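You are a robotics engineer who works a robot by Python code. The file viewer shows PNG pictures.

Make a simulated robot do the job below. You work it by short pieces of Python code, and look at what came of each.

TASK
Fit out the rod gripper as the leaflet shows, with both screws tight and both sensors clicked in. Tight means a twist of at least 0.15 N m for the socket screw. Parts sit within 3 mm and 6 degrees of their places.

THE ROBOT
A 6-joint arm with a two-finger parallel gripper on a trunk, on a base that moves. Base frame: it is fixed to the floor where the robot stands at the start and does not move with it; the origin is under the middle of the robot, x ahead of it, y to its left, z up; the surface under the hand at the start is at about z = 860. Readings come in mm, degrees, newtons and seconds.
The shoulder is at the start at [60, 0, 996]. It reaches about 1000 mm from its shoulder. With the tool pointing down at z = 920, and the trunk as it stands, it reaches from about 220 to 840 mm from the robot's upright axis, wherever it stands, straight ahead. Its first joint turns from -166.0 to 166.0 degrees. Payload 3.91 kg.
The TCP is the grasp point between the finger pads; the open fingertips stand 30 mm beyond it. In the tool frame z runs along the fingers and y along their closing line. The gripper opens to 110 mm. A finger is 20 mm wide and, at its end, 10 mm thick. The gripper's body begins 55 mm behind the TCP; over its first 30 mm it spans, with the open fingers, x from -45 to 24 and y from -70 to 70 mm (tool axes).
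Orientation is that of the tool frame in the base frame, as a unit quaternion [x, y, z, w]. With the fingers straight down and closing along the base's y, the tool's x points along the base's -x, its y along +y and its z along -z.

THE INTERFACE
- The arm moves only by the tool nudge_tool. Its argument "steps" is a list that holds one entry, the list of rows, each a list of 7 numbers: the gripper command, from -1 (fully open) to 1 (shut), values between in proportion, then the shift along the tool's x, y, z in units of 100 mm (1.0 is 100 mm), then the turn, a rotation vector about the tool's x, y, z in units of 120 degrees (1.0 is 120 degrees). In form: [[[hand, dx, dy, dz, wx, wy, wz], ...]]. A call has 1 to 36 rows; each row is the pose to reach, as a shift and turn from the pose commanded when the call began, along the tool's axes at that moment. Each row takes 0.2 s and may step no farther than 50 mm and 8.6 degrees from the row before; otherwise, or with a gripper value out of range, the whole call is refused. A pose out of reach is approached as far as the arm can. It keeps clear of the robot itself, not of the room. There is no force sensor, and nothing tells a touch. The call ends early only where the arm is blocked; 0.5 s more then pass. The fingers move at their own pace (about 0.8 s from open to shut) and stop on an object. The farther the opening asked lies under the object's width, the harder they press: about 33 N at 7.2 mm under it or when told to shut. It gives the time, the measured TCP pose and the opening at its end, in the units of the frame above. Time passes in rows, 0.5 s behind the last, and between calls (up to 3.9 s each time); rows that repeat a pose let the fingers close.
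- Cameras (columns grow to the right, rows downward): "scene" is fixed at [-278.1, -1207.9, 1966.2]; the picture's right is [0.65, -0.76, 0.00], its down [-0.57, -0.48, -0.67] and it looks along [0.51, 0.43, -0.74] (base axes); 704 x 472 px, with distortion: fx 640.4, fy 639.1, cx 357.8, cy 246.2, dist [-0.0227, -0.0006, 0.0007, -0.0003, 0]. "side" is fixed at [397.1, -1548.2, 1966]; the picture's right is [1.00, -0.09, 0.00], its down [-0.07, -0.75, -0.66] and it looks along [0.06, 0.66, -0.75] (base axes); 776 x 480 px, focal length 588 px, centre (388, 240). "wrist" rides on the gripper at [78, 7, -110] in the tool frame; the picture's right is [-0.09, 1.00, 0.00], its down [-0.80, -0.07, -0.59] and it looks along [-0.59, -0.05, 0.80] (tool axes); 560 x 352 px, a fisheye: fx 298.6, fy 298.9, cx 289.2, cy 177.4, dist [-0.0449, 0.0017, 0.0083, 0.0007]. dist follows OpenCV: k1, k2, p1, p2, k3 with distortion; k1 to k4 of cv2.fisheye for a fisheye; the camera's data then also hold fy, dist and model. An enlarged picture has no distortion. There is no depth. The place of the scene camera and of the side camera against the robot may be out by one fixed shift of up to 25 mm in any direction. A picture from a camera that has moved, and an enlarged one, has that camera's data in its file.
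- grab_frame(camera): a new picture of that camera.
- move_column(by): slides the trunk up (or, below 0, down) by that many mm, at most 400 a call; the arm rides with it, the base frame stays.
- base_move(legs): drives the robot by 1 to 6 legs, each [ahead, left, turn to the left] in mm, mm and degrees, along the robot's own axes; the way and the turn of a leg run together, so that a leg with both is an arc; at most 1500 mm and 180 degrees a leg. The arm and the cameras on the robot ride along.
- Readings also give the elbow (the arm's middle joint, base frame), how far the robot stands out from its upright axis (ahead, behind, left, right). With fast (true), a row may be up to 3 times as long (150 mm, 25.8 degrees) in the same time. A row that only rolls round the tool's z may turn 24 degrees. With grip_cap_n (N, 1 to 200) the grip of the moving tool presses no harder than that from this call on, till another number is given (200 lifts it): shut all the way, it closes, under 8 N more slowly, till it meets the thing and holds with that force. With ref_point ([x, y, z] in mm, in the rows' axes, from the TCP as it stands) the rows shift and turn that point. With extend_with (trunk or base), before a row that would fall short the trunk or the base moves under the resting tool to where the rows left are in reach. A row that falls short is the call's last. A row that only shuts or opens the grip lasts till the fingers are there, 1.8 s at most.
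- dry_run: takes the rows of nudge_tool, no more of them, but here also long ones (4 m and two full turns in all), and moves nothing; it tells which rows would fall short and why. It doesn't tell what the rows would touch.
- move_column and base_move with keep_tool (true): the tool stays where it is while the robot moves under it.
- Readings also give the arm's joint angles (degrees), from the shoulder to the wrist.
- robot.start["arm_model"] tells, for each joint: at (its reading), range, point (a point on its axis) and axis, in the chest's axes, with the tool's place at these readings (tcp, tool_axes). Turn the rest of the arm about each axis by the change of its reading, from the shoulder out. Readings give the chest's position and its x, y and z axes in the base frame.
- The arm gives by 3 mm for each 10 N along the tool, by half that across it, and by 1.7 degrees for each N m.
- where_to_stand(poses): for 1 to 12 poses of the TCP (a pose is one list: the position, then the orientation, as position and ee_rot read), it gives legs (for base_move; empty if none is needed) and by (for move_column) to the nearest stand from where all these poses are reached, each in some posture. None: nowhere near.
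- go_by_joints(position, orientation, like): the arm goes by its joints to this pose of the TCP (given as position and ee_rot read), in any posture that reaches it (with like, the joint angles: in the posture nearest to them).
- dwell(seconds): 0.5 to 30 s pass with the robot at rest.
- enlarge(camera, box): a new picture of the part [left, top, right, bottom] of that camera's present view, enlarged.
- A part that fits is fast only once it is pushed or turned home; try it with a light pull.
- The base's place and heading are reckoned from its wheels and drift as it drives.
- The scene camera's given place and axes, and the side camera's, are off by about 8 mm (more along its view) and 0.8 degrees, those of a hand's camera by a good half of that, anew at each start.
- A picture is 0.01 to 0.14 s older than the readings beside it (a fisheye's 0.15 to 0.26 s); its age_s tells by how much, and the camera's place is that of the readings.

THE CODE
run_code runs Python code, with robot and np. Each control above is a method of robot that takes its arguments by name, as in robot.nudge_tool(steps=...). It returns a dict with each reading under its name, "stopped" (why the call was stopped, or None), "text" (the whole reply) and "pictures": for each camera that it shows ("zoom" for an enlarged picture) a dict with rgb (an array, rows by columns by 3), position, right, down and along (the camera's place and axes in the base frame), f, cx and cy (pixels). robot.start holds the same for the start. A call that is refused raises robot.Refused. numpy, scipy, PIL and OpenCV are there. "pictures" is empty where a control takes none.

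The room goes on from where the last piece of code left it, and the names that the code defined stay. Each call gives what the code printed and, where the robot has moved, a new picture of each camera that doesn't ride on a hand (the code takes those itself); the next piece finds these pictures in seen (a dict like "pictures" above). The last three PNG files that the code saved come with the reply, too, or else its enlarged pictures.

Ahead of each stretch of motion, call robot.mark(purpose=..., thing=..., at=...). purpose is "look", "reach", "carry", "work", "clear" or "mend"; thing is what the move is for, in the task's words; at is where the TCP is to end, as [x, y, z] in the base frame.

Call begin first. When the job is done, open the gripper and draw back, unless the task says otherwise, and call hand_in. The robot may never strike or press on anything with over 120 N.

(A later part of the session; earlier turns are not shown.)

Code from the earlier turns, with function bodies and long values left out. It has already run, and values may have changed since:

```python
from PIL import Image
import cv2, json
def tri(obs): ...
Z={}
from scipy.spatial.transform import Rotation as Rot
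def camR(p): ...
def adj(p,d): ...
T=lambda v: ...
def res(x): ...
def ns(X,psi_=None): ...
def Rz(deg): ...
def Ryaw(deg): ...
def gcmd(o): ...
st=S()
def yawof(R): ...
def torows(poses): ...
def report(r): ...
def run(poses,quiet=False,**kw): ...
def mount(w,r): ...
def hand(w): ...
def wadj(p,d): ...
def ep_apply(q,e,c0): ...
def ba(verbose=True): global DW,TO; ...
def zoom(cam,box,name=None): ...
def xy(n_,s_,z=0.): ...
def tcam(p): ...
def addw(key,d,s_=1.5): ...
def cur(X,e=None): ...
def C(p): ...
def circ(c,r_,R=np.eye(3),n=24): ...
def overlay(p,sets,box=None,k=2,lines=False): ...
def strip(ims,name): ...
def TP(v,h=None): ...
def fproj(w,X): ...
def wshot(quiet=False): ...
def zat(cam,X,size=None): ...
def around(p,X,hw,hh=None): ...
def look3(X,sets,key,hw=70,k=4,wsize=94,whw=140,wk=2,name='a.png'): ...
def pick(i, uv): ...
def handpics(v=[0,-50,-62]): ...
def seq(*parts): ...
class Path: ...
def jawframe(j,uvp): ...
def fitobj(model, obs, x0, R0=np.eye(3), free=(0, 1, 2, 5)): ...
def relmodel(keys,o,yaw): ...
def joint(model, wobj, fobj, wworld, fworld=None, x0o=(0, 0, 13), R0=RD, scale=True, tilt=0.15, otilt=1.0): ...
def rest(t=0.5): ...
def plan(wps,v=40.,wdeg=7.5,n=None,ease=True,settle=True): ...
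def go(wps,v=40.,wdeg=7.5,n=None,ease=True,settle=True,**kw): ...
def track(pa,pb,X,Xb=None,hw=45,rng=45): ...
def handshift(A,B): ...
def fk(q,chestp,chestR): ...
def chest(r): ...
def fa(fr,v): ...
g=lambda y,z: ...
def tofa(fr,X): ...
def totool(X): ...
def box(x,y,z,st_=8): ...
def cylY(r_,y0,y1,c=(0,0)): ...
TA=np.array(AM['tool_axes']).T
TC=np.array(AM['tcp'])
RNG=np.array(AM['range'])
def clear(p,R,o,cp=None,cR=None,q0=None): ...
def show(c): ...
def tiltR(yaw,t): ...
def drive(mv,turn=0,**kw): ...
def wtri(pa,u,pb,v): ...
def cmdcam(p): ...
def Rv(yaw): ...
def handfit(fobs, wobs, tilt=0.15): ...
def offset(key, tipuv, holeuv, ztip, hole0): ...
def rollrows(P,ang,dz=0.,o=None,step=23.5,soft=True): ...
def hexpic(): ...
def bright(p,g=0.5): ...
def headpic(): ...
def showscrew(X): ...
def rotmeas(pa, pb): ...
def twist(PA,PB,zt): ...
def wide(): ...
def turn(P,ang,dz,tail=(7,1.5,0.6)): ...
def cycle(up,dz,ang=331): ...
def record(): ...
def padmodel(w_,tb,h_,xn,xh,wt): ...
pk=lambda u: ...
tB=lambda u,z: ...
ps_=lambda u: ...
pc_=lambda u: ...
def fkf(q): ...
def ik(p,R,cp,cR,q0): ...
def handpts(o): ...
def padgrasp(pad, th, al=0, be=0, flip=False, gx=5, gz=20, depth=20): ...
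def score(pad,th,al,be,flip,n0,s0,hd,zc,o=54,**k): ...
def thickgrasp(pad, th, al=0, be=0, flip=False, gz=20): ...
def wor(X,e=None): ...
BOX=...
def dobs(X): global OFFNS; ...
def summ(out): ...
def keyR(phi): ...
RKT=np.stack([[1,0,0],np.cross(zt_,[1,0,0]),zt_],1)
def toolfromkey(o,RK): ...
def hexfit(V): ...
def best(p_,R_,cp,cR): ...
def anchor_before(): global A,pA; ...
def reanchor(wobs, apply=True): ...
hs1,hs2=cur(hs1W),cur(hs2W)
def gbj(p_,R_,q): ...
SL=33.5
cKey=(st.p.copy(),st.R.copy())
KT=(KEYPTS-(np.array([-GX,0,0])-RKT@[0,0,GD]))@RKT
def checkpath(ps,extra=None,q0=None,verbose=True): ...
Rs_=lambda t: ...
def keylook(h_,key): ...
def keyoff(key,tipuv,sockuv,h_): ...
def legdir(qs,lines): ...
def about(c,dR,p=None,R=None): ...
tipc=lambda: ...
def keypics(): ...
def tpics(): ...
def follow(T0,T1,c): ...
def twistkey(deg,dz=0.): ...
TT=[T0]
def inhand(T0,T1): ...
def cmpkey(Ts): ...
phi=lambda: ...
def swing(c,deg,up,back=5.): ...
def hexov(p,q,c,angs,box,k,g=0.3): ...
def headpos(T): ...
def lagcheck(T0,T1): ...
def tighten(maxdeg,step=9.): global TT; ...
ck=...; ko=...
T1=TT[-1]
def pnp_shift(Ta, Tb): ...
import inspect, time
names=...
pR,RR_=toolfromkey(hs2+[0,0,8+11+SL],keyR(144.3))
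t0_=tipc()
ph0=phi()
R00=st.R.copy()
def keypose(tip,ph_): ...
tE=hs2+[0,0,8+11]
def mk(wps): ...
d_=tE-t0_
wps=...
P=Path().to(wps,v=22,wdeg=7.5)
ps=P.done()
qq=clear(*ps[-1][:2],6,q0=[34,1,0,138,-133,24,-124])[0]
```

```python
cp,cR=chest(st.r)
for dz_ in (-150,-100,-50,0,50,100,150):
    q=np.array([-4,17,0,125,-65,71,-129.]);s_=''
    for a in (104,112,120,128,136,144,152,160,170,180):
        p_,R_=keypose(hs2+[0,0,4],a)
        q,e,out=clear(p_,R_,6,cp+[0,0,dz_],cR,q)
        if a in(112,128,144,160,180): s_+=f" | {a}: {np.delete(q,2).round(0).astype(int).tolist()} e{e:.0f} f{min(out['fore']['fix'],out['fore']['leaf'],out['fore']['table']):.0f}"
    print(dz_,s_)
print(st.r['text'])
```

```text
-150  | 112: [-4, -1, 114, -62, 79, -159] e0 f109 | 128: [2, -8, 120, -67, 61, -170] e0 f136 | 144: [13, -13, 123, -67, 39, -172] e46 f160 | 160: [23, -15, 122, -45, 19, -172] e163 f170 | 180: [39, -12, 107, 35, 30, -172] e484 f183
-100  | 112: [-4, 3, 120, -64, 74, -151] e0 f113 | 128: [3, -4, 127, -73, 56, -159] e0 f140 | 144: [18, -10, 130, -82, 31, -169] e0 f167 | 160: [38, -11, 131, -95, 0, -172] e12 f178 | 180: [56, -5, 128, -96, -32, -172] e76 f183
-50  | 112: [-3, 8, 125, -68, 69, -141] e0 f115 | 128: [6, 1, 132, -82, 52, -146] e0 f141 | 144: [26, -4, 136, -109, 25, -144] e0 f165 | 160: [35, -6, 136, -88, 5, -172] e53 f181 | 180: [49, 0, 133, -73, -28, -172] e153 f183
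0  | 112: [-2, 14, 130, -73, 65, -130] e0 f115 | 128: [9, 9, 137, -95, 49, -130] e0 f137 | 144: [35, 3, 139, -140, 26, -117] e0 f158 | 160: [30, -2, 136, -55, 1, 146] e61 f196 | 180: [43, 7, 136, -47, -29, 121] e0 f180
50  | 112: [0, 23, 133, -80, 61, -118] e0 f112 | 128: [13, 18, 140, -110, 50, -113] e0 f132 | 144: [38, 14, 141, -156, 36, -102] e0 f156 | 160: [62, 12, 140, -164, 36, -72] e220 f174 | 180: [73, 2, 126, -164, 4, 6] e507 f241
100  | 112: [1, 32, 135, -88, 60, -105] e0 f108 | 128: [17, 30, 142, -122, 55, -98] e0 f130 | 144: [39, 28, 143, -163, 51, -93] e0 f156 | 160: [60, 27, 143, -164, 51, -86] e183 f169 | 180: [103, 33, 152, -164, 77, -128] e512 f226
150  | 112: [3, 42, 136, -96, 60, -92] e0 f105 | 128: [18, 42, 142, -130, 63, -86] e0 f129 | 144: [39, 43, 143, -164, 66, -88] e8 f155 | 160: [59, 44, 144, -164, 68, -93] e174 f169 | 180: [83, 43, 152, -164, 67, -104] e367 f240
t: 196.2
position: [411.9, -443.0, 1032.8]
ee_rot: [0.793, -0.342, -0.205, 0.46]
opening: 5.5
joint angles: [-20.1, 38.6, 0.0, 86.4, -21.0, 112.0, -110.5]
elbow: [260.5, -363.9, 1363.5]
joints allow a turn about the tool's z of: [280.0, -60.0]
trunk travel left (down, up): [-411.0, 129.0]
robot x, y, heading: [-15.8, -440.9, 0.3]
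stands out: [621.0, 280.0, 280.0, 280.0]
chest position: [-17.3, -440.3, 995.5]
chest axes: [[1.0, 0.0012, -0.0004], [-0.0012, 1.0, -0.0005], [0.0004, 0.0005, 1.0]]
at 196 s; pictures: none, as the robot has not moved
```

```python
cp,cR=chest(st.r);print(ns(cp))
def sweep(cp_,q,angs):
    Q=[]
    for a in angs:
        p_,R_=keypose(hs2+[0,0,4],a);q,e=ik(p_,R_,cp_,cR,q)
        if e>0.5:return None
        Q.append(q.copy())
    return np.array(Q)
res_=[]
angs=np.arange(104,209,8)
for n_ in (122,80,40,0,-50):
  for s_ in (230,330,424,500):
    for z_ in (900,995,1090):
        cp_=xy(n_,s_,z_)
        for br,q0 in (('neg',[0,30,0,110,-70,65,-125.]),('pos',[0,30,0,110,110,-65,55.])):
            Q=sweep(cp_,np.array(q0),angs)
            if Q is None:continue
            marg=np.minimum(Q-RNG[:,0],RNG[:,1]-Q)[:,[0,1,3,4,5,6]].min()
            res_.append((np.abs(np.diff(Q,axis=0)).max(),n_,s_,z_,br,marg,np.delete(Q[0],2).round(0),np.delete(Q[len(Q)//2],2).round(0),np.delete(Q[-1],2).round(0)))
res_.sort(key=lambda t:t[0])
for t in res_[:25]:print(round(t[0],1),t[1:5],round(t[5]),*t[6:])
```

```text
[120.35 423.89 995.5 ]
10.9 (40, 230, 995, 'pos') 45 [ 36.  23.  95. 107. -50.  14.] [61. 21. 99. 82. 20. -4.] [ 69.  37.  75.  65.  70. -14.]
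11.6 (0, 330, 995, 'pos') 49 [ 22.  26.  91. 111. -62.  17.] [ 46.  18. 102.  90.   6.  -4.] [ 58.  31.  83.  68.  59. -12.]
13.2 (-50, 500, 995, 'pos') 34 [  2.  34.  79. 119. -81.  21.] [ 17.  19. 101.  96. -18.   5.] [36. 27. 90. 74. 40. -7.]
16.3 (122, 500, 995, 'pos') 28 [ -6.  18. 104. 121. -82.  33.] [ 15.  -3. 124.  94. -20.   8.] [ 48.   9. 113.  77.  49. -18.]
20.1 (80, 500, 1090, 'pos') 17 [ -4.  34. 102. 117. -74.  45.] [  4.  24. 127.  52. -38.  64.] [ 41.  32. 131. -60. -50. 107.]
20.1 (122, 330, 1090, 'pos') 18 [ 20.  28. 114.  98. -57.  45.] [ 43.  28. 134.  -7. -42.  92.] [ 74.  38. 118. -98. -61. 118.]
20.3 (122, 424, 1090, 'pos') 13 [  5.  29. 112. 109. -67.  47.] [ 19.  24. 136.  26. -41.  80.] [ 61.  33. 130. -82. -56. 110.]
20.3 (80, 424, 1090, 'pos') 19 [  6.  32. 106. 110. -67.  43.] [ 19.  26. 129.  28. -37.  77.] [ 56.  35. 125. -78. -54. 113.]
20.4 (122, 500, 1090, 'pos') 11 [ -7.  32. 108. 118. -74.  48.] [  0.  22. 133.  53. -42.  67.] [ 44.  30. 137. -62. -53. 104.]
20.6 (80, 330, 1090, 'pos') 23 [ 21.  31. 107. 100. -58.  41.] [ 39.  29. 128.  -2. -37.  91.] [ 69.  39. 114. -95. -58. 121.]
20.7 (40, 500, 1090, 'pos') 23 [ -2.  37.  96. 116. -74.  41.] [  6.  27. 121.  53. -35.  60.] [ 38.  34. 125. -60. -48. 111.]
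21.0 (40, 424, 1090, 'pos') 25 [  8.  35. 100. 110. -67.  40.] [ 19.  28. 123.  31. -33.  73.] [ 52.  37. 120. -77. -51. 117.]
21.1 (122, 230, 1090, 'pos') 25 [ 37.  29. 111.  87. -47.  43.] [ 63.  32. 126. -34. -41. 103.] [  83.   44.  103. -109.  -66.  127.]
21.6 (40, 330, 1090, 'pos') 29 [ 21.  34. 101. 102. -58.  37.] [ 37.  31. 122.   3. -33.  89.] [ 65.  41. 109. -93. -57. 124.]
21.8 (0, 500, 1090, 'pos') 29 [ -0.  40.  90. 116. -74.  37.] [  8.  29. 114.  55. -32.  56.] [ 36.  37. 119. -61. -45. 114.]
22.1 (80, 230, 1090, 'pos') 31 [ 35.  32. 105.  91. -48.  38.] [ 58.  34. 121. -28. -37. 103.] [  78.   46.   99. -107.  -65.  130.]
22.1 (0, 424, 1090, 'pos') 31 [  9.  38.  93. 111. -67.  36.] [ 20.  30. 116.  34. -29.  69.] [ 49.  39. 114. -76. -49. 120.]
23.2 (40, 230, 1090, 'pos') 36 [ 34.  35.  99.  95. -49.  34.] [ 53.  36. 116. -24. -33. 103.] [  74.   48.   95. -105.  -63.  133.]
23.2 (0, 330, 1090, 'pos') 35 [ 21.  37.  95. 104. -59.  33.] [ 34.  33. 116.   7. -29.  86.] [ 61.  44. 104. -92. -55. 128.]
24.0 (-50, 500, 1090, 'pos') 37 [  2.  44.  82. 116. -75.  33.] [ 10.  33. 106.  59. -28.  49.] [ 34.  40. 111. -63. -42. 119.]
24.4 (-50, 424, 1090, 'pos') 38 [ 10.  42.  85. 112. -68.  31.] [ 20.  33. 107.  40. -25.  62.] [ 45.  42. 107. -77. -47. 125.]
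25.1 (0, 424, 995, 'pos') 42 [  9.  27.  90. 115. -73.  22.] [ 28.  14. 107.  84.  -9.  11.] [ 48.  25.  92.  73.  50. -12.]
25.8 (0, 230, 1090, 'pos') 36 [ 33.  38.  92.  98. -50.  30.] [ 50.  38. 111. -20. -30. 102.] [  70.   50.   90. -104.  -61.  136.]
25.8 (80, 230, 995, 'pos') 43 [ 38.  19. 101. 105. -48.  15.] [ 66.  18. 103.  84.  24.  -8.] [ 72.  34.  79.  64.  72. -17.]
26.3 (-50, 330, 1090, 'pos') 39 [ 21.  41.  86. 107. -60.  28.] [ 32.  36. 107.  12. -24.  82.] [ 57.  47.  97. -91. -53. 133.]
at 196 s; pictures: none, as the robot has not moved
```

```python
def smin(q):
    fr,ax,pt=fkf(q);Rr,t=fr[6];x=Rr@TC+t
    J=np.vstack([np.cross(ax,x-pt).T,ax.T*200]);return np.linalg.svd(J)[1][-1]
print('now',smin(np.array(st.r['joint angles'])))
angs=np.arange(208,103,-4)
for n_,s_ in ((124,230),(124,200),(100,230),(122,424),(40,230)):
    for z_ in (900,925,950,975,995,1020):
        Q=sweep(xy(n_,s_,z_),np.array([70,37,0,75,65,70,-14.]),angs)
        if Q is None:print(n_,s_,z_,None);continue
        marg=np.minimum(Q-RNG[:,0],RNG[:,1]-Q)[:,[0,1,3,4,5,6]].min()
        print(n_,s_,z_,'dq/4deg',np.abs(np.diff(Q,axis=0)).max().round(1),'smin',np.round([smin(q) for q in Q[::4]]),'marg',round(marg),np.delete(Q[0],2).round(0),np.delete(Q[-1],2).round(0))
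```

```text
now 157.9798848132724
124 230 900 None
124 230 925 None
124 230 950 None
124 230 975 None
124 230 995 None
124 230 1020 None
124 200 900 None
124 200 925 None
124 200 950 None
124 200 975 None
124 200 995 None
124 200 1020 None
100 230 900 None
100 230 925 None
100 230 950 None
100 230 975 None
100 230 995 None
100 230 1020 None
122 424 900 None
122 424 925 None
122 424 950 None
122 424 975 None
122 424 995 None
122 424 1020 None
40 230 900 None
40 230 925 None
40 230 950 None
40 230 975 None
40 230 995 dq/4deg 5.7 smin [113.  88.  59.  30.   0.  31.  61.] marg 45 [ 69.  37.  75.  65.  70. -14.] [ 36.  23.  95. 107. -50.  14.]
40 230 1020 None
at 196 s; pictures: none, as the robot has not moved
```

```python
for n_,s_ in ((120.4,423.9),(124,230)):
  for z_ in (900,950,995.5,1050):
    q=np.array([50,50,0,80,50,100,-20.]);s=''
    for a in np.arange(264.3,160,-5):
        p_,R_=keypose(hs2+[0,0,4],a);q,e,out=clear(p_,R_,6,xy(n_,s_,z_),cR,q)
        if round(a) in(264,234,204,184,174,164):
            k=min(out,key=lambda k:min(out[k]['fix'],out[k]['leaf'],out[k]['wall'],out[k]['table']));v=out[k]
            s+=f"\n    {a:.0f}: {np.delete(q,2).round(0).astype(int).tolist()} e{e:.0f} sm{smin(q):.0f} {k} {v['what']} {min(v['fix'],v['leaf'],v['wall'],v['table']):.0f} fore {summ(out)['fore']}"
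    print(n_,s_,z_,s)
```

```text
120.4 423.9 900 
    264: [50, 28, 72, 54, 107, -23] e0 sm145 fing jawR 26 fore (157, 226, 196, 'jawR')
    234: [57, 17, 86, 60, 86, -13] e0 sm133 fing jawR 25 fore (247, 227, 192, 'jawR')
    204: [57, 3, 101, 63, 60, 1] e0 sm83 fing jawR 27 fore (317, 228, 191, 'jawR')
    184: [48, -6, 109, 56, 35, 21] e0 sm43 fing jawR 28 fore (344, 227, 191, 'postR')
    174: [35, -10, 115, 33, 18, 53] e0 sm18 fing jawR 28 fore (348, 226, 181, 'postR')
    164: [36, -10, 131, -72, -2, 162] e1 sm0 fing jawR 27 fore (348, 185, 178, 'postR')
120.4 423.9 950 
    264: [50, 31, 76, 53, 102, -29] e0 sm146 fing jawR 26 fore (155, 226, 196, 'jawR')
    234: [57, 21, 90, 61, 82, -20] e0 sm129 fing jawR 25 fore (244, 227, 191, 'jawR')
    204: [58, 8, 105, 68, 57, -10] e0 sm81 fing jawR 27 fore (317, 228, 190, 'jawR')
    184: [51, -1, 113, 69, 34, 4] e0 sm44 fing jawR 28 fore (345, 228, 191, 'postR')
    174: [41, -5, 117, 60, 17, 22] e0 sm20 fing jawR 28 fore (349, 226, 185, 'postR')
    164: [32, -6, 120, 54, 3, 37] e20 sm1 fing jawR 27 fore (348, 219, 179, 'postR')
120.4 423.9 995.5 
    264: [50, 35, 79, 52, 98, -34] e0 sm146 fing jawR 26 fore (150, 225, 196, 'jawR')
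    234: [57, 25, 93, 62, 78, -26] e0 sm125 fing jawR 25 fore (240, 226, 191, 'jawR')
    204: [59, 14, 108, 74, 55, -20] e0 sm79 fing jawR 27 fore (314, 227, 189, 'jawR')
    184: [55, 6, 117, 83, 35, -15] e0 sm46 fing jawR 28 fore (344, 227, 189, 'postR')
    174: [50, 2, 120, 88, 22, -12] e0 sm28 fing jawR 28 fore (350, 228, 184, 'postR')
    164: [44, 0, 122, 98, 9, -13] e0 sm12 fing jawR 27 fore (349, 227, 178, 'postR')
120.4 423.9 1050 
    264: [50, 40, 81, 51, 94, -39] e0 sm144 fing jawR 26 fore (142, 225, 196, 'jawR')
    234: [57, 32, 96, 64, 75, -34] e0 sm120 fing jawR 25 fore (232, 225, 190, 'jawR')
    204: [60, 22, 111, 81, 54, -33] e0 sm76 fing jawR 27 fore (310, 225, 189, 'jawR')
    184: [59, 16, 120, 99, 38, -38] e0 sm49 fing jawR 28 fore (343, 225, 186, 'postR')
    174: [57, 13, 125, 113, 31, -45] e0 sm37 fing jawR 28 fore (349, 225, 179, 'postR')
    164: [55, 12, 130, 136, 27, -60] e0 sm31 fing jawR 27 fore (345, 226, 173, 'postR')
124 230 900 
    264: [66, 45, 45, 52, 115, -24] e52 sm114 fing jawR 26 fore (159, 228, 152, 'postR')
    234: [73, 35, 61, 57, 103, -15] e0 sm130 fing jawR 25 fore (247, 227, 191, 'jawR')
    204: [77, 23, 78, 61, 78, -6] e0 sm123 fing jawR 27 fore (318, 228, 190, 'jawR')
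    184: [76, 15, 89, 63, 59, 2] e0 sm90 fing jawR 28 fore (345, 228, 191, 'postR')
    174: [73, 10, 94, 62, 48, 8] e0 sm72 fing jawR 28 fore (350, 228, 186, 'postR')
    164: [69, 6, 98, 59, 36, 17] e0 sm52 fing jawR 27 fore (348, 227, 180, 'postR')
124 230 950 
    264: [65, 47, 50, 49, 115, -30] e28 sm120 fing jawR 26 fore (154, 226, 169, 'postR')
    234: [72, 38, 65, 56, 99, -21] e0 sm132 fing jawR 25 fore (244, 227, 191, 'jawR')
    204: [77, 27, 82, 63, 75, -13] e0 sm119 fing jawR 27 fore (316, 227, 190, 'jawR')
    184: [76, 19, 93, 67, 56, -7] e0 sm87 fing jawR 28 fore (344, 228, 190, 'postR')
    174: [75, 15, 98, 69, 46, -3] e0 sm69 fing jawR 28 fore (350, 228, 185, 'postR')
    164: [71, 11, 102, 70, 34, 3] e0 sm50 fing jawR 27 fore (351, 228, 180, 'postR')
124 230 995.5 
    264: [65, 50, 53, 47, 115, -35] e8 sm124 fing jawR 26 fore (149, 225, 184, 'postR')
    234: [72, 41, 68, 56, 96, -26] e0 sm132 fing jawR 25 fore (241, 226, 191, 'jawR')
    204: [77, 31, 85, 65, 72, -19] e0 sm116 fing jawR 27 fore (314, 227, 189, 'jawR')
    184: [77, 23, 96, 72, 54, -16] e0 sm84 fing jawR 28 fore (344, 227, 189, 'postR')
    174: [76, 20, 101, 76, 45, -14] e0 sm67 fing jawR 28 fore (350, 227, 183, 'postR')
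    164: [74, 16, 105, 81, 34, -12] e0 sm49 fing jawR 27 fore (349, 228, 178, 'postR')
124 230 1050 
    264: [65, 53, 55, 45, 112, -40] e0 sm126 fing jawR 26 fore (142, 225, 196, 'jawR')
    234: [72, 45, 70, 55, 92, -31] e0 sm132 fing jawR 25 fore (236, 225, 191, 'jawR')
    204: [77, 36, 87, 67, 69, -27] e0 sm112 fing jawR 27 fore (312, 226, 189, 'jawR')
    184: [78, 30, 98, 78, 53, -26] e0 sm81 fing jawR 28 fore (343, 226, 187, 'postR')
    174: [78, 27, 103, 85, 44, -28] e0 sm65 fing jawR 28 fore (349, 226, 181, 'postR')
    164: [76, 24, 108, 95, 36, -31] e0 sm50 fing jawR 27 fore (347, 226, 175, 'postR')
at 196 s; pictures: none, as the robot has not moved
```

```python
def fkpose(q,cp=None,cR=None):
    if cp is None:cp,cR=chest(st.r)
    fr,ax,pt=fkf(np.array(q,float));Rr,t=fr[6];return cp+cR@(Rr@TC+t),cR@Rr@TA
def jpath(wps,qa,qb,N):
    # orientation follows the joint interpolation qa->qb; wps: [(u,p)] TCP positions; returns function
    pass
cp,cR=chest(st.r)
pa,Ra=keypose(t0_+[0,0,45],ph0);pb_,Rb_=keypose(tE+[0,0,30],264.3)
qa,e1=ik(pa,Ra,cp,cR,st.r['joint angles']);qb,e2=ik(pb_,Rb_,cp,cR,[50,35,0,79,52,98,-34]);print(qa,qb,e1,e2)
U=np.linspace(0,1,21);FKs=[fkpose(qa+(qb-qa)*u) for u in U]
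tot=0
for i,(p_,R_) in enumerate(FKs):
    if i: tot+=np.degrees(Rot.from_matrix(R_@FKs[i-1][1].T).magnitude())
    lowk=(p_+KT@R_.T)[:,2].min();lowh=min((p_+v_@R_.T)[:,2].min() for v_ in handpts(6).values())
    if i%2==0:print(ns(p_).round(0),'z',ns(R_[:,2]).round(2),'low key',round(lowk),'low hand',round(lowh),round(tot))
```

```text
[ -19.99   35.32    0.     83.43  -22.71  115.   -113.04] [ 49.83  31.3    0.    76.14  52.83 102.24 -28.6 ] 10.773810512168566 0.006165774542609448
[ 536.  291. 1072.] z [-0.39  0.75 -0.53] low key 1026 low hand 1045 0
[ 536.  319. 1059.] z [-0.53  0.6  -0.6 ] low key 1012 low hand 1030 16
[ 535.  343. 1048.] z [-0.63  0.42 -0.65] low key 1001 low hand 1018 32
[ 535.  363. 1039.] z [-0.69  0.22 -0.69] low key 992 low hand 1009 48
[ 537.  380. 1034.] z [-0.7   0.   -0.71] low key 986 low hand 1004 64
[ 542.  397. 1033.] z [-0.67 -0.21 -0.72] low key 983 low hand 1002 80
[ 550.  415. 1035.] z [-0.58 -0.41 -0.71] low key 984 low hand 1004 97
[ 560.  435. 1041.] z [-0.45 -0.58 -0.68] low key 990 low hand 1011 113
[ 572.  458. 1051.] z [-0.29 -0.71 -0.63] low key 1000 low hand 1021 129
[ 584.  487. 1064.] z [-0.11 -0.81 -0.57] low key 1016 low hand 1036 145
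[ 594.  521. 1082.] z [ 0.09 -0.86 -0.5 ] low key 1036 low hand 1055 161
at 196 s; pictures: none, as the robot has not moved
```

```python
qa,e1=ik(st.p,st.R,cp,cR,st.r['joint angles']);pE,RE=keypose(tE,264.3);qb,e2=ik(pE,RE,cp,cR,qb)
wps=[(st.p+[0,0,13],st.R,0)]
for u,zz in ((0.1,1072),(0.3,1090),(0.5,1094),(0.7,1092),(0.9,1084)):
    q=qa+(qb-qa)*u;q[5]-=16*np.sin(np.pi*u)**0.7;p_,R_=fkpose(q)
    p_=st.p+(pE-st.p)*u;p_[2]=zz;wps.append((p_,R_,0))
wps+=[(pE+[0,0,14],RE,0),(pE,RE,0)]
P=Path().to(wps,v=25,wdeg=7.9);ps=P.done()
print(len(ps));rr_=checkpath(ps,extra=KT)
for p_,R_,o_ in ps: print(ns(p_+R_@KT[-1]).round(0),end=' ')
print(robot.dry_run(steps=[torows(ps)])['text'])
```

```text
26
[ 531.  293. 1044.] [ -20.   38.   85.  -22.  113. -111.] e 0.0 dq 1 held jawL 12 163 482
[ 532.  297. 1057.] [ -18.   36.   84.  -19.  114. -109.] e 0.0 dq 3 held postL 23 166 481
[ 536.  309. 1068.] [ -15.   33.   83.  -16.  113. -106.] e 0.0 dq 3 held postL 12 165 479
[ 539.  320. 1075.] [ -12.   32.   82.  -13.  112. -103.] e 0.0 dq 3 held postL 10 163 477
[ 541.  330. 1080.] [ -9.  31.  80. -10. 112. -99.] e 0.0 dq 4 held postL 15 163 477
[ 544.  340. 1084.] [ -5.  30.  79.  -7. 112. -96.] e 0.0 dq 4 held postL 20 163 477
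[ 547.  350. 1088.] [ -2.  29.  78.  -4. 111. -92.] e 0.0 dq 4 held postL 26 164 477
[ 550.  360. 1090.] [  1.  28.  78.  -0. 110. -88.] e 0.0 dq 4 held postL 33 164 478
[ 552.  370. 1091.] [  4.  27.  77.   3. 110. -84.] e 0.0 dq 4 fing postL 42 174 438
[ 555.  380. 1092.] [  8.  27.  76.   6. 109. -80.] e 0.0 dq 4 held postR 35 167 481
[ 558.  389. 1093.] [ 11.  26.  76.  10. 109. -76.] e 0.0 dq 4 held postR 29 169 482
[ 560.  399. 1094.] [ 14.  26.  76.  13. 107. -72.] e 0.0 dq 4 held postR 26 170 477
[ 563.  409. 1094.] [ 17.  26.  76.  16. 106. -68.] e 0.0 dq 4 held postR 24 171 467
[ 566.  419. 1094.] [ 21.  26.  75.  19. 106. -63.] e 0.0 dq 4 held postR 23 168 457
[ 569.  429. 1093.] [ 24.  26.  75.  23. 105. -59.] e 0.0 dq 4 held postR 22 159 448
[ 571.  440. 1093.] [ 27.  26.  75.  26. 104. -55.] e 0.0 dq 4 held postR 21 150 438
[ 574.  450. 1092.] [ 30.  26.  76.  29. 103. -51.] e 0.0 dq 4 held postR 21 142 430
[ 577.  461. 1091.] [ 34.  26.  76.  33. 103. -48.] e 0.0 dq 4 held postR 22 135 422
[ 580.  472. 1090.] [ 37.  27.  76.  37. 103. -44.] e 0.0 dq 4 held postR 24 128 414
[ 583.  483. 1088.] [ 40.  27.  76.  40. 102. -40.] e 0.0 dq 4 held postR 26 122 408
[ 586.  494. 1085.] [ 43.  28.  76.  44. 101. -36.] e 0.0 dq 4 held postR 29 115 401
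[ 590.  508. 1080.] [ 46.  30.  76.  48. 101. -33.] e 0.0 dq 4 held postR 33 107 396
[ 593.  520. 1069.] [ 49.  32.  77.  51. 101. -31.] e 0.0 dq 4 held postR 36 97 391
[ 594.  521. 1058.] [ 50.  33.  78.  52. 100. -31.] e 0.0 dq 1 held jawR 25 91 390
[ 594.  521. 1052.] [ 50.  34.  78.  52. 100. -32.] e 0.0 dq 1 held jawR 20 88 390
[ 594.  521. 1052.] [ 50.  34.  78.  52. 100. -32.] e 0.0 dq 0 held jawR 19 88 390
[556. 330. 999.] [ 557.  334. 1011.] [ 560.  346. 1021.] [ 561.  358. 1028.] [ 561.  369. 1033.] [ 561.  379. 1037.] [ 561.  390. 1039.] [ 561.  400. 1041.] [ 559.  410. 1042.] [ 557.  419. 1042.] [ 556.  428. 1042.] [ 554.  436. 1042.] [ 553.  444. 1041.] [ 550.  451. 1040.] [ 549.  457. 1039.] [ 547.  463. 1038.] [ 547.  469. 1037.] [ 546.  473. 1037.] [ 547.  478. 1036.] [ 548.  482. 1035.] [ 550.  486. 1033.] [ 552.  492. 1031.] [ 556.  498. 1023.] [ 556.  497. 1012.] [ 556.  497. 1007.] [ 556.  497. 1006.] every row is in reach
at 196 s; pictures: scene, side
```

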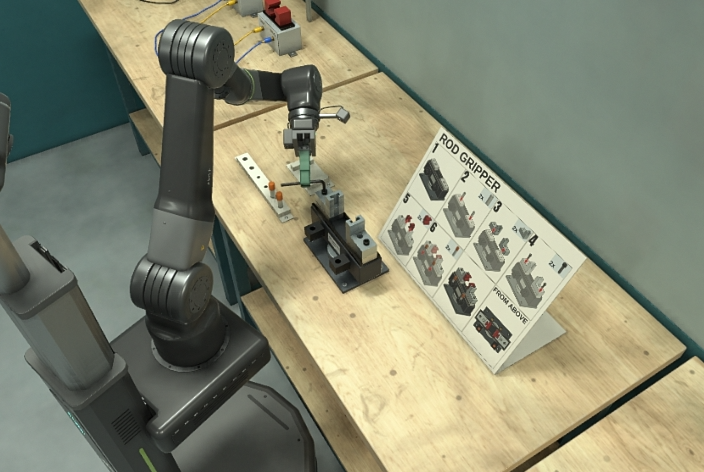

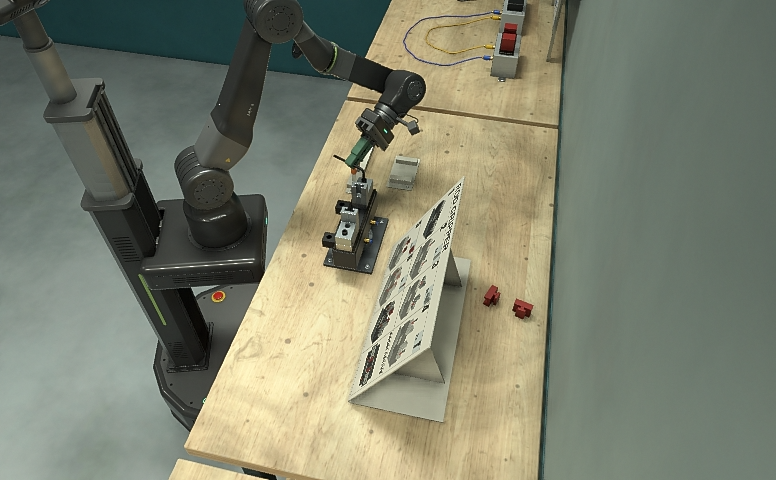

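```python
wps=[(st.p+[0,0,14],st.R,0)]
for u,uu,zz in ((0.1,0.03,1074),(0.3,0.24,1092),(0.5,0.48,1096),(0.7,0.7,1094),(0.9,0.92,1085)):
    q=qa+(qb-qa)*u;q[5]-=19*np.sin(np.pi*u)**0.7;p_,R_=fkpose(q)
    p_=st.p+(pE-st.p)*uu;p_[2]=zz;wps.append((p_,R_,0))
wps+=[(pE+[0,0,14],RE,0),(pE+[0,0,2],RE,0)]
P=Path().to(wps,v=25,wdeg=7.9);ps=P.done()
rr_=checkpath(ps,extra=KT,verbose=False);print(len(ps),rr_.round(0).T)
print(summ(clear(pE,RE,6,q0=qb)[2]))
dr=robot.dry_run(steps=[torows(ps)])['text'];print(dr)
if rr_[:,1].max()<0.5 and 'every row' in dr:
    robot.mark(purpose='carry',thing='hex key to the right socket screw',at=[float(v) for v in pE])
    run(ps);wshot();keylook(hs2,'kR0')
```

```text
26 [[12. 25. 24. 23. 20. 21. 24. 27. 33. 41. 37. 30. 26. 25. 24. 22. 22. 24. 26. 30. 33. 36. 36. 27. 22. 21.]
 [ 0.  0.  0.  0.  0.  0.  0.  0.  0.  0.  0.  0.  0.  0.  0.  0.  0.  0.  0.  0.  0.  0.  0.  0.  0.  0.]]
{'fore': (160, 240, 205, 'jawR'), 'body': (113, 164, 94, 'jawR'), 'cam': (201, 229, 141, 'jawR'), 'neck': (140, 213, 150, 'jawR'), 'fing': (117, 164, 39, 'postR')}
every row is in reach
t 202.4 pos [403.1, -679.2, 1054.4] err [0.7  0.65 0.76] rot err [0.13 0.15 0.17] open 0.0 J [49.7, 33.0, 0.0, 78.6, 52.1, 99.7, -32.0] stop None
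hand [ 403.49 -678.53 1053.41] -cmd [ 1.09  1.32 -0.23] rot [-0.01 -0.01  0.18] | read-hand(tool) [ 0.1  0.5 -1.2]
at 202 s; pictures: scene, side, a.png
```

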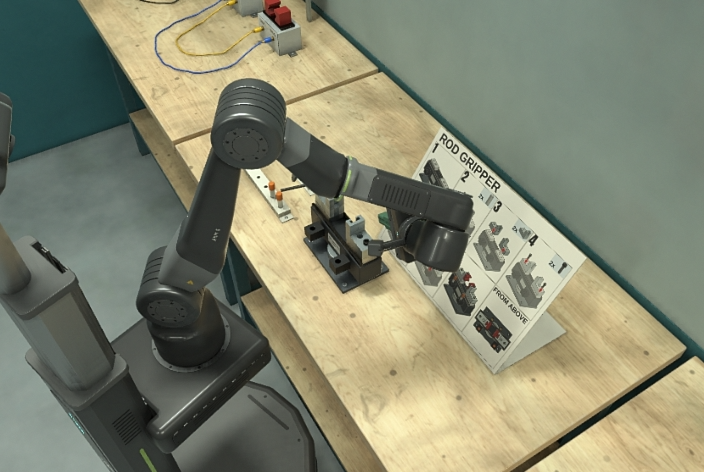

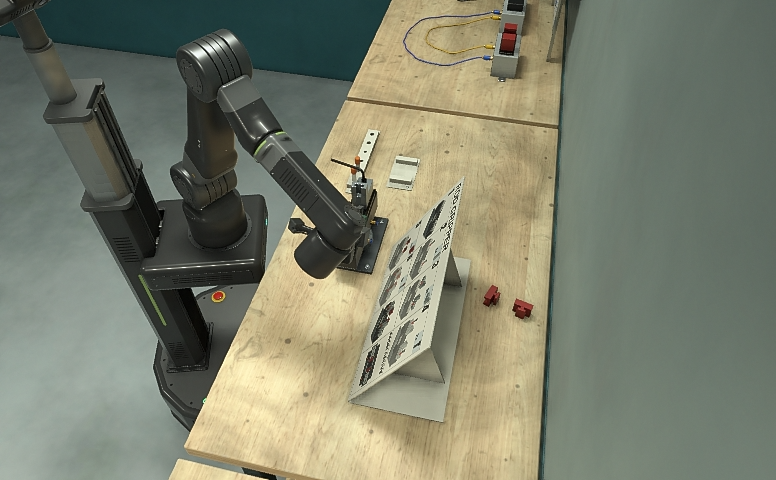

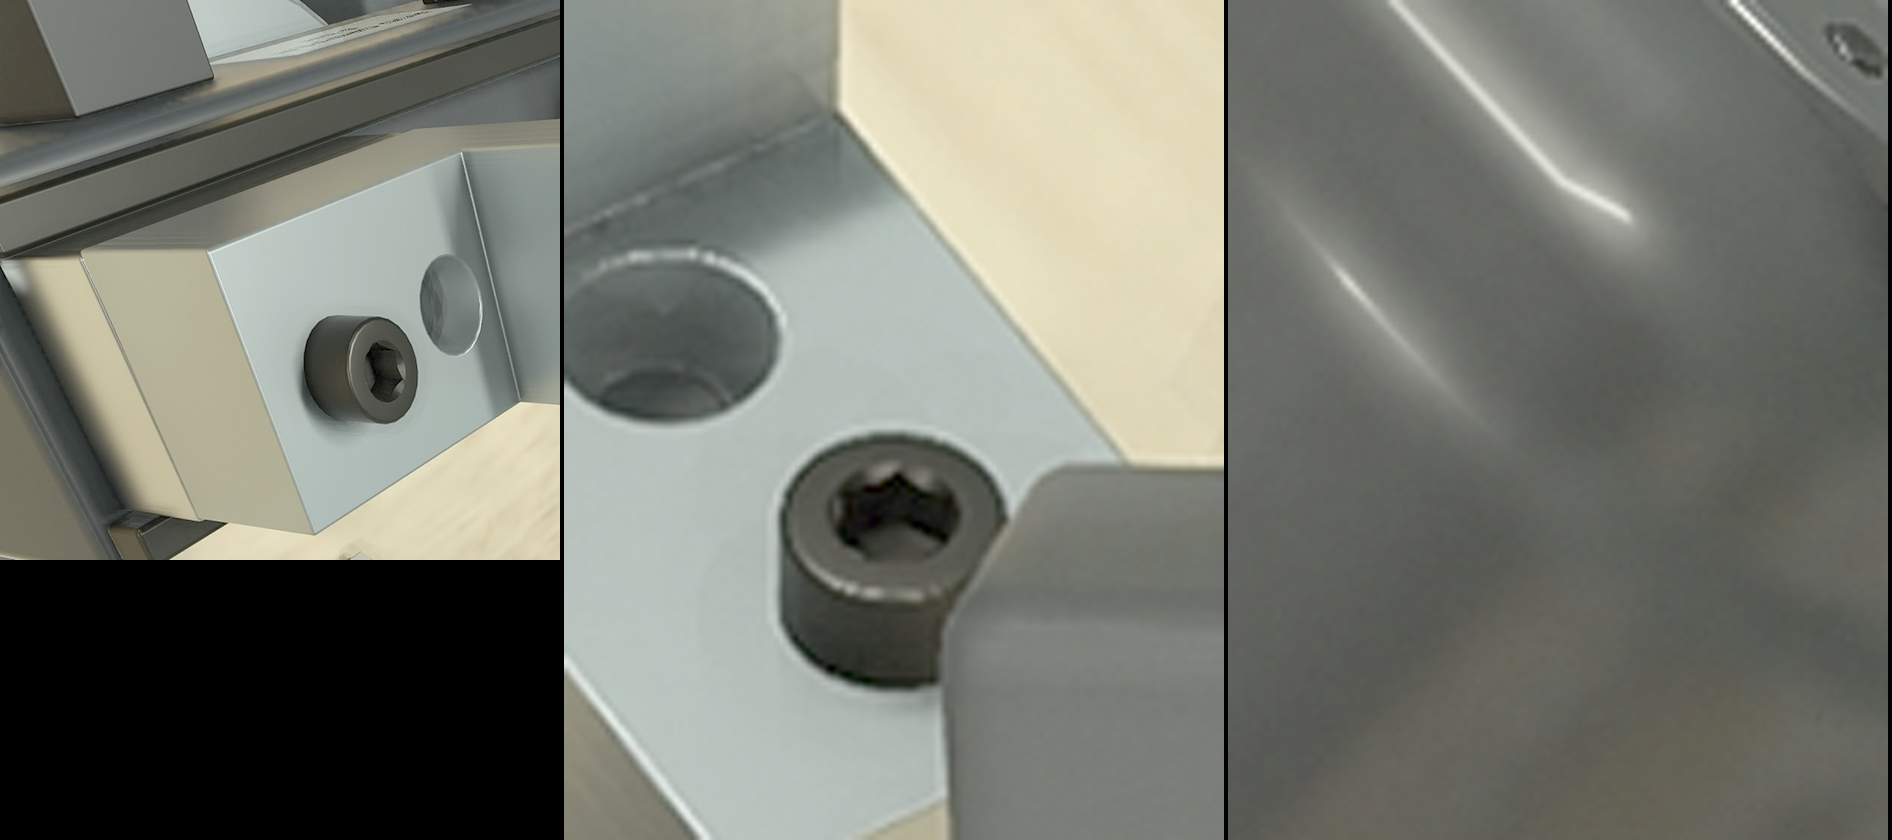

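```python
X=hs1+[0,0,25]+xy(-25,0,0)
a=zat('scene',X);b=zat('side',X);Z['sc_lost']=a;Z['si_lost']=b
strip([bright(a,0.7),bright(b,0.7)],'a.png')
Image.fromarray(bright(st.w,0.7)).resize((1120,704)).save('b.png')
```

```text
at 202 s; pictures: a.png, b.png
```

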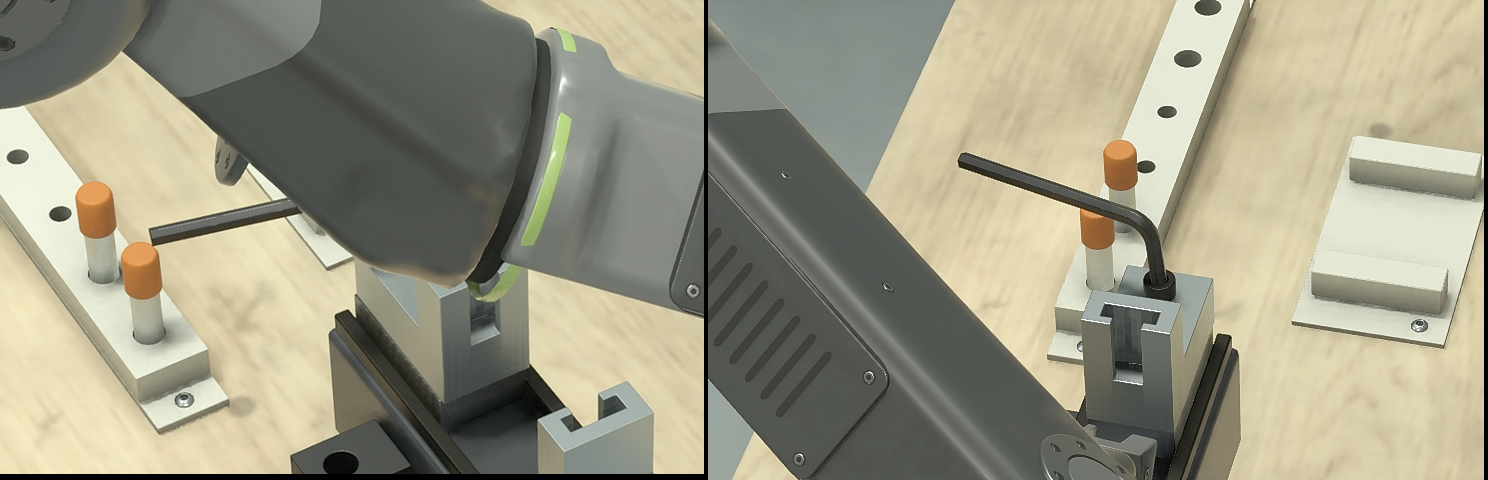

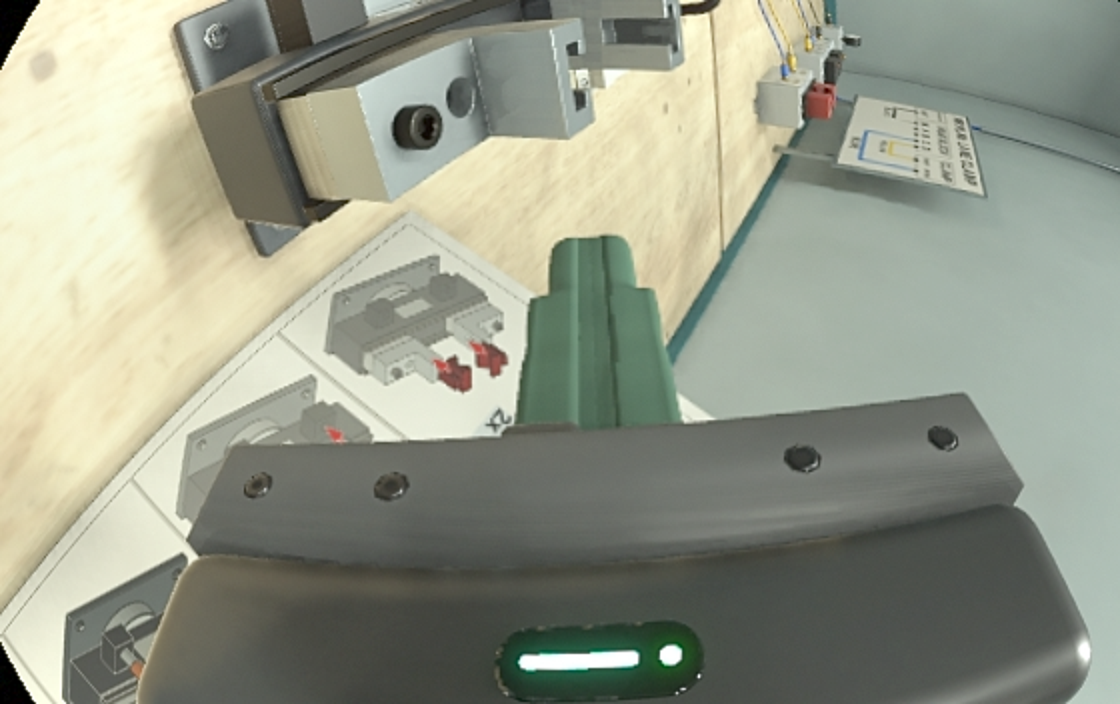

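```python
Tl=T1
print(Tl['p'],TT[-1]['p'])
def crop(p,X,hw,hh,k,g=0.6):
    b=around(p,X,hw,hh);return cv2.resize(bright(p,g)[b[1]:b[3],b[0]:b[2]],None,fx=k,fy=k,interpolation=cv2.INTER_CUBIC),b
X=hs1+[0,0,25]+xy(-40,-20,0)
a,ba_=crop(Tl['si'],X,150,100,3);b,bb_=crop(Z['si_lost'],X,150,100,3);print(ba_,bb_)
strip([a,b],'a.png')
X=hs1+[0,0,30]+xy(-55,-30,0)
a,ba2=crop(Tl['sc'],X,150,100,3);b,bb2=crop(Z['sc_lost'],X,150,100,3);print(ba2,bb2)
strip([a,b],'b.png')
```

```text
[ 417.04 -442.64 1032.92] [ 417.04 -442.64 1032.92]
[243, 154, 543, 354] [216, 100, 516, 300]
[155, 132, 455, 332] [86, 98, 386, 298]
at 202 s; pictures: a.png, b.png
```

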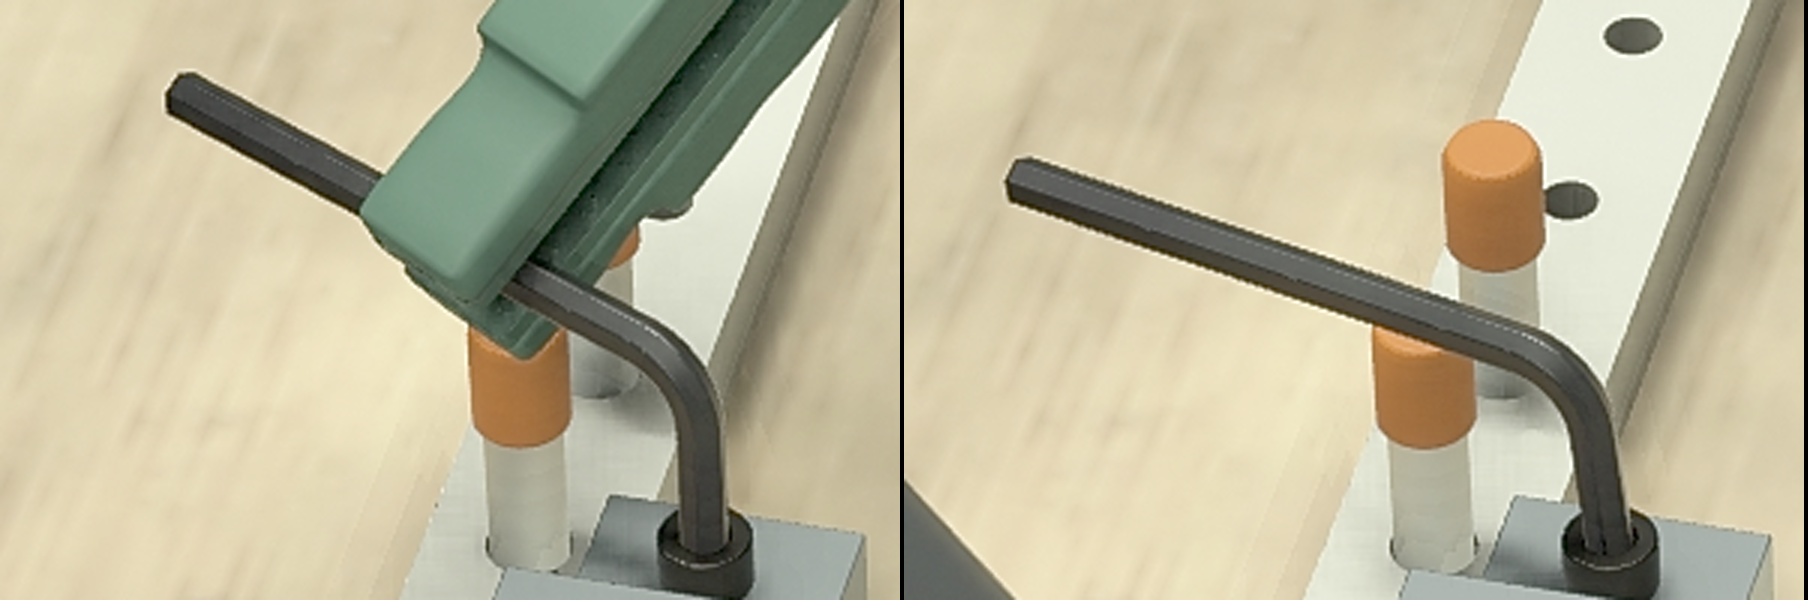

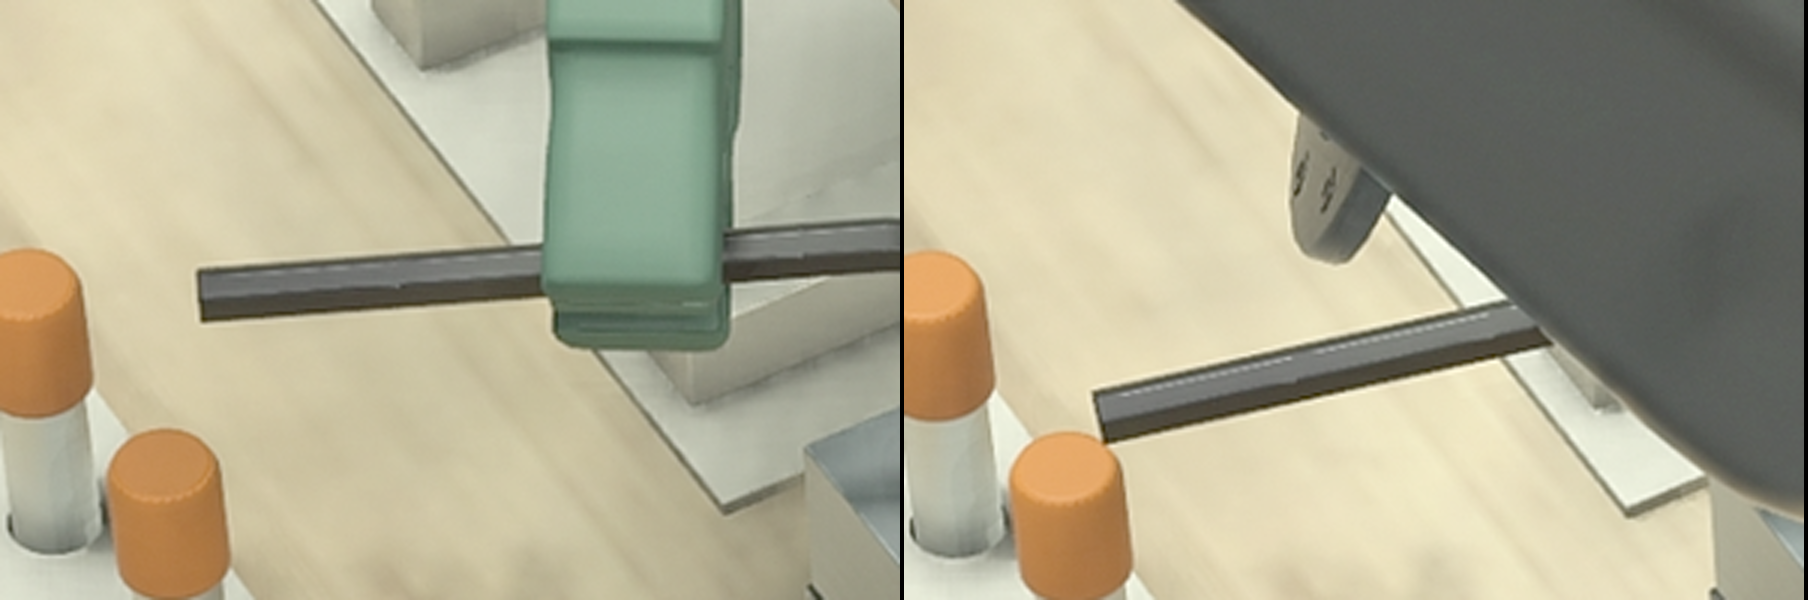

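```python
e_old=tri([(C(Tl['si']),np.array([182,93])/3+ba_[:2]),(C(Tl['sc']),np.array([200,295])/3+ba2[:2])])
e_new=tri([(C(Z['si_lost']),np.array([1020-904,180])/3+bb_[:2]),(C(Z['sc_lost']),np.array([1101-904,416])/3+bb2[:2])])
print(e_old,e_new)
print('RKT',RKT,'cKey',ns(cKey[0]),ns(cKey[1].T))
print(ns(Tl['p']+Tl['R']@KT[11]+ko))
```

```text
(array([ 361.53, -415.25, 1022.96]), [array([0. , 0.4]), array([-0.1, -0.3])]) (array([ 351.97, -423.64, 1015.37]), [array([0.1, 0.3]), array([-0.1, -0.1])])
RKT [[ 1.    0.    0.  ]
 [ 0.   -0.87  0.5 ]
 [ 0.   -0.5  -0.87]] cKey [589.02 139.16 900.06] [[-0.    1.   -0.  ]
 [-0.87 -0.   -0.5 ]
 [ 0.5  -0.   -0.87]]
[ 478.2   273.85 1024.5 ]
at 202 s; pictures: none, as the robot has not moved
```

```python
KT1=KT.copy();GX2,GD2=24.,14.
KT2=np.array([[GX2-x_,0,GD2] for x_ in np.linspace(0,92,12)]+[[GX2,0,GD2+z_] for z_ in np.linspace(0,SL,5)])
def topR(ph_,sag=0.):
    x=-(Rz(-18.1+90+ph_)@[1,0,0]);z=np.array([0,0,-1.]);R_=np.stack([x,np.cross(z,x),z],1)
    return R_@Rot.from_rotvec([0,sag,0],degrees=True).as_matrix()
def toppose(tip,ph_,sag=0.):
    R_=topR(ph_,sag);return tip-R_@KT2[-1],R_
pG,RG=toppose(hs1+[0,0,3.5],70.5,5.)
print('model end',ns(pG+RG@KT2[11]),'seen',ns(e_new[0]),'corner',ns(pG+RG@KT2[0]))
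BOX_=dict(BOX)
qa,_=ik(st.p,st.R,cp,cR,st.r['joint angles']);pH=pG-RG[:,2]*36
qb,e,out=clear(pH,RG,20,q0=[-5,20,0,90,0,70,-140]);print(qb,e,summ(out))
wps=[]
for u,uu,zz in ((0.12,0.05,1074),(0.35,0.3,1095),(0.6,0.62,1104),(0.85,0.92,1098)):
    q=qa+(qb-qa)*u;p_,R_=fkpose(q);p_=st.p+(pH-st.p)*uu;p_[2]=zz;wps.append((p_,R_,min(20,60*u)))
wps.append((pH,RG,20))
P=Path().to(wps,v=25,wdeg=8.0);ps=P.done();print(len(ps));rr_=checkpath(ps)
print([round((p_+R_@[0,0,30])[2]) for p_,R_,_ in ps])
```

```text
model end [ 466.65  291.71 1015.86] seen [ 466.17  293.33 1015.37] corner [ 553.04  322.3  1023.88]
[  -9.67    8.12    0.     99.74   -4.01   68.82 -131.31] 0.000149417655907995 {'fore': (285, 371, 221, 'postL'), 'body': (236, 263, 111, 'postL'), 'cam': (194, 314, 157, 'postL'), 'neck': (254, 317, 166, 'postL'), 'fing': (201, 180, 34, 'postL')}
25
[ 593.  520. 1058.] [ 49.  33.  78.  51. 100. -34.] e 0.0 dq 2 fing postR 41 121 433
[ 592.  516. 1066.] [ 47.  32.  77.  48. 101. -38.] e 0.0 dq 4 fing postR 43 125 433
[ 590.  511. 1074.] [ 45.  30.  76.  45. 101. -42.] e 0.0 dq 5 fing postR 44 130 431
[ 588.  503. 1080.] [ 43.  29.  76.  42. 101. -47.] e 0.0 dq 5 fing postR 43 135 429
[ 585.  493. 1085.] [ 41.  28.  76.  39. 101. -52.] e 0.0 dq 5 fing postR 40 139 428
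[ 581.  481. 1089.] [ 38.  26.  77.  37. 101. -57.] e 0.0 dq 5 fing postR 38 143 427
[ 577.  468. 1093.] [ 35.  24.  78.  34. 100. -61.] e 0.0 dq 5 fing postR 39 147 428
[ 573.  456. 1095.] [ 32.  23.  79.  31.  98. -66.] e 0.0 dq 5 fing postR 41 151 429
[ 569.  445. 1098.] [ 29.  21.  79.  29.  97. -71.] e 0.0 dq 5 fing postR 43 156 431
[ 565.  432. 1100.] [ 26.  20.  80.  26.  96. -76.] e 0.0 dq 5 fing postR 47 161 434
[ 561.  420. 1102.] [ 23.  19.  81.  24.  95. -80.] e 0.0 dq 4 fing postR 54 166 438
[ 557.  408. 1103.] [ 20.  17.  82.  21.  94. -84.] e 0.0 dq 4 fing postL 58 171 443
[ 553.  396. 1104.] [ 17.  16.  84.  19.  92. -89.] e 0.0 dq 4 fing postL 55 173 448
[ 550.  385. 1104.] [ 14.  15.  85.  16.  90. -93.] e 0.0 dq 4 fing postL 53 176 452
[ 546.  372. 1103.] [ 11.  14.  86.  14.  89. -97.] e 0.0 dq 4 fing postL 52 180 456
[ 542.  360. 1103.] [   7.   13.   87.   12.   87. -101.] e 0.0 dq 4 fing postL 52 185 460
[ 538.  349. 1102.] [   4.   12.   89.   10.   85. -105.] e 0.0 dq 4 fing postL 53 191 465
[ 535.  339. 1100.] [   1.   11.   90.    7.   83. -109.] e 0.0 dq 4 fing postL 53 196 471
[ 532.  331. 1098.] [  -2.   10.   92.    5.   81. -113.] e 0.0 dq 4 fing postL 53 201 476
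[ 530.  325. 1095.] [  -4.    9.   93.    2.   78. -118.] e 0.0 dq 5 fing postL 51 204 482
[ 529.  319. 1088.] [  -6.    9.   95.    0.   75. -123.] e 0.0 dq 5 fing postL 45 206 487
[ 527.  315. 1079.] [  -8.    8.   98.   -2.   72. -127.] e 0.0 dq 5 fing postL 39 205 490
[ 527.  313. 1074.] [  -9.    8.   99.   -4.   70. -130.] e 0.0 dq 3 fing postL 35 202 492
[ 526.  313. 1072.] [ -10.    8.  100.   -4.   69. -131.] e 0.0 dq 1 fing postL 34 201 493
[ 526.  313. 1072.] [ -10.    8.  100.   -4.   69. -131.] e 0.0 dq 0 fing postL 34 201 493
[1043, 1049, 1055, 1060, 1064, 1067, 1070, 1071, 1073, 1074, 1075, 1076, 1076, 1076, 1075, 1074, 1072, 1070, 1069, 1065, 1058, 1050, 1044, 1042, 1042]
at 202 s; pictures: none, as the robot has not moved
```

```python
robot.mark(purpose='mend',thing='hex key left standing in the left screw',at=[float(v) for v in pG])
run(ps);wshot()
KW2=pG+KT2@RG.T
Xc=pG+RG@[0,0,GD2]
pw=zat('wrist',Xc,150);a=zat('scene',Xc+[0,0,10]);b=zat('side',Xc+[0,0,10]);Z['w_rg'],Z['sc_rg'],Z['si_rg']=pw,a,b
tips=np.array([st.p+st.R@[x_,y_,30] for x_ in(-10,10) for y_ in(-10,10)])
strip([overlay(pw,[KW2,tips],k=1),overlay(a,[KW2,tips],around(a,Xc+[0,0,10],150,120),2),overlay(b,[KW2,tips],around(b,Xc+[0,0,10],150,120),2)],'a.png')
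```

```text
t 208.3 pos [402.8, -460.2, 1071.5] err [-0.34  0.73 -0.09] rot err [0.05 0.14 0.11] open 20.1 J [-9.4, 8.0, 0.0, 99.6, -3.9, 69.2, -131.8] stop None
hand [ 401.63 -460.41 1070.52] -cmd [-1.52  0.51 -1.07] rot [-0.09  0.21  0.32] | read-hand(tool) [ 0.9 -0.9 -0.9]
at 208 s; pictures: scene, side, a.png
```

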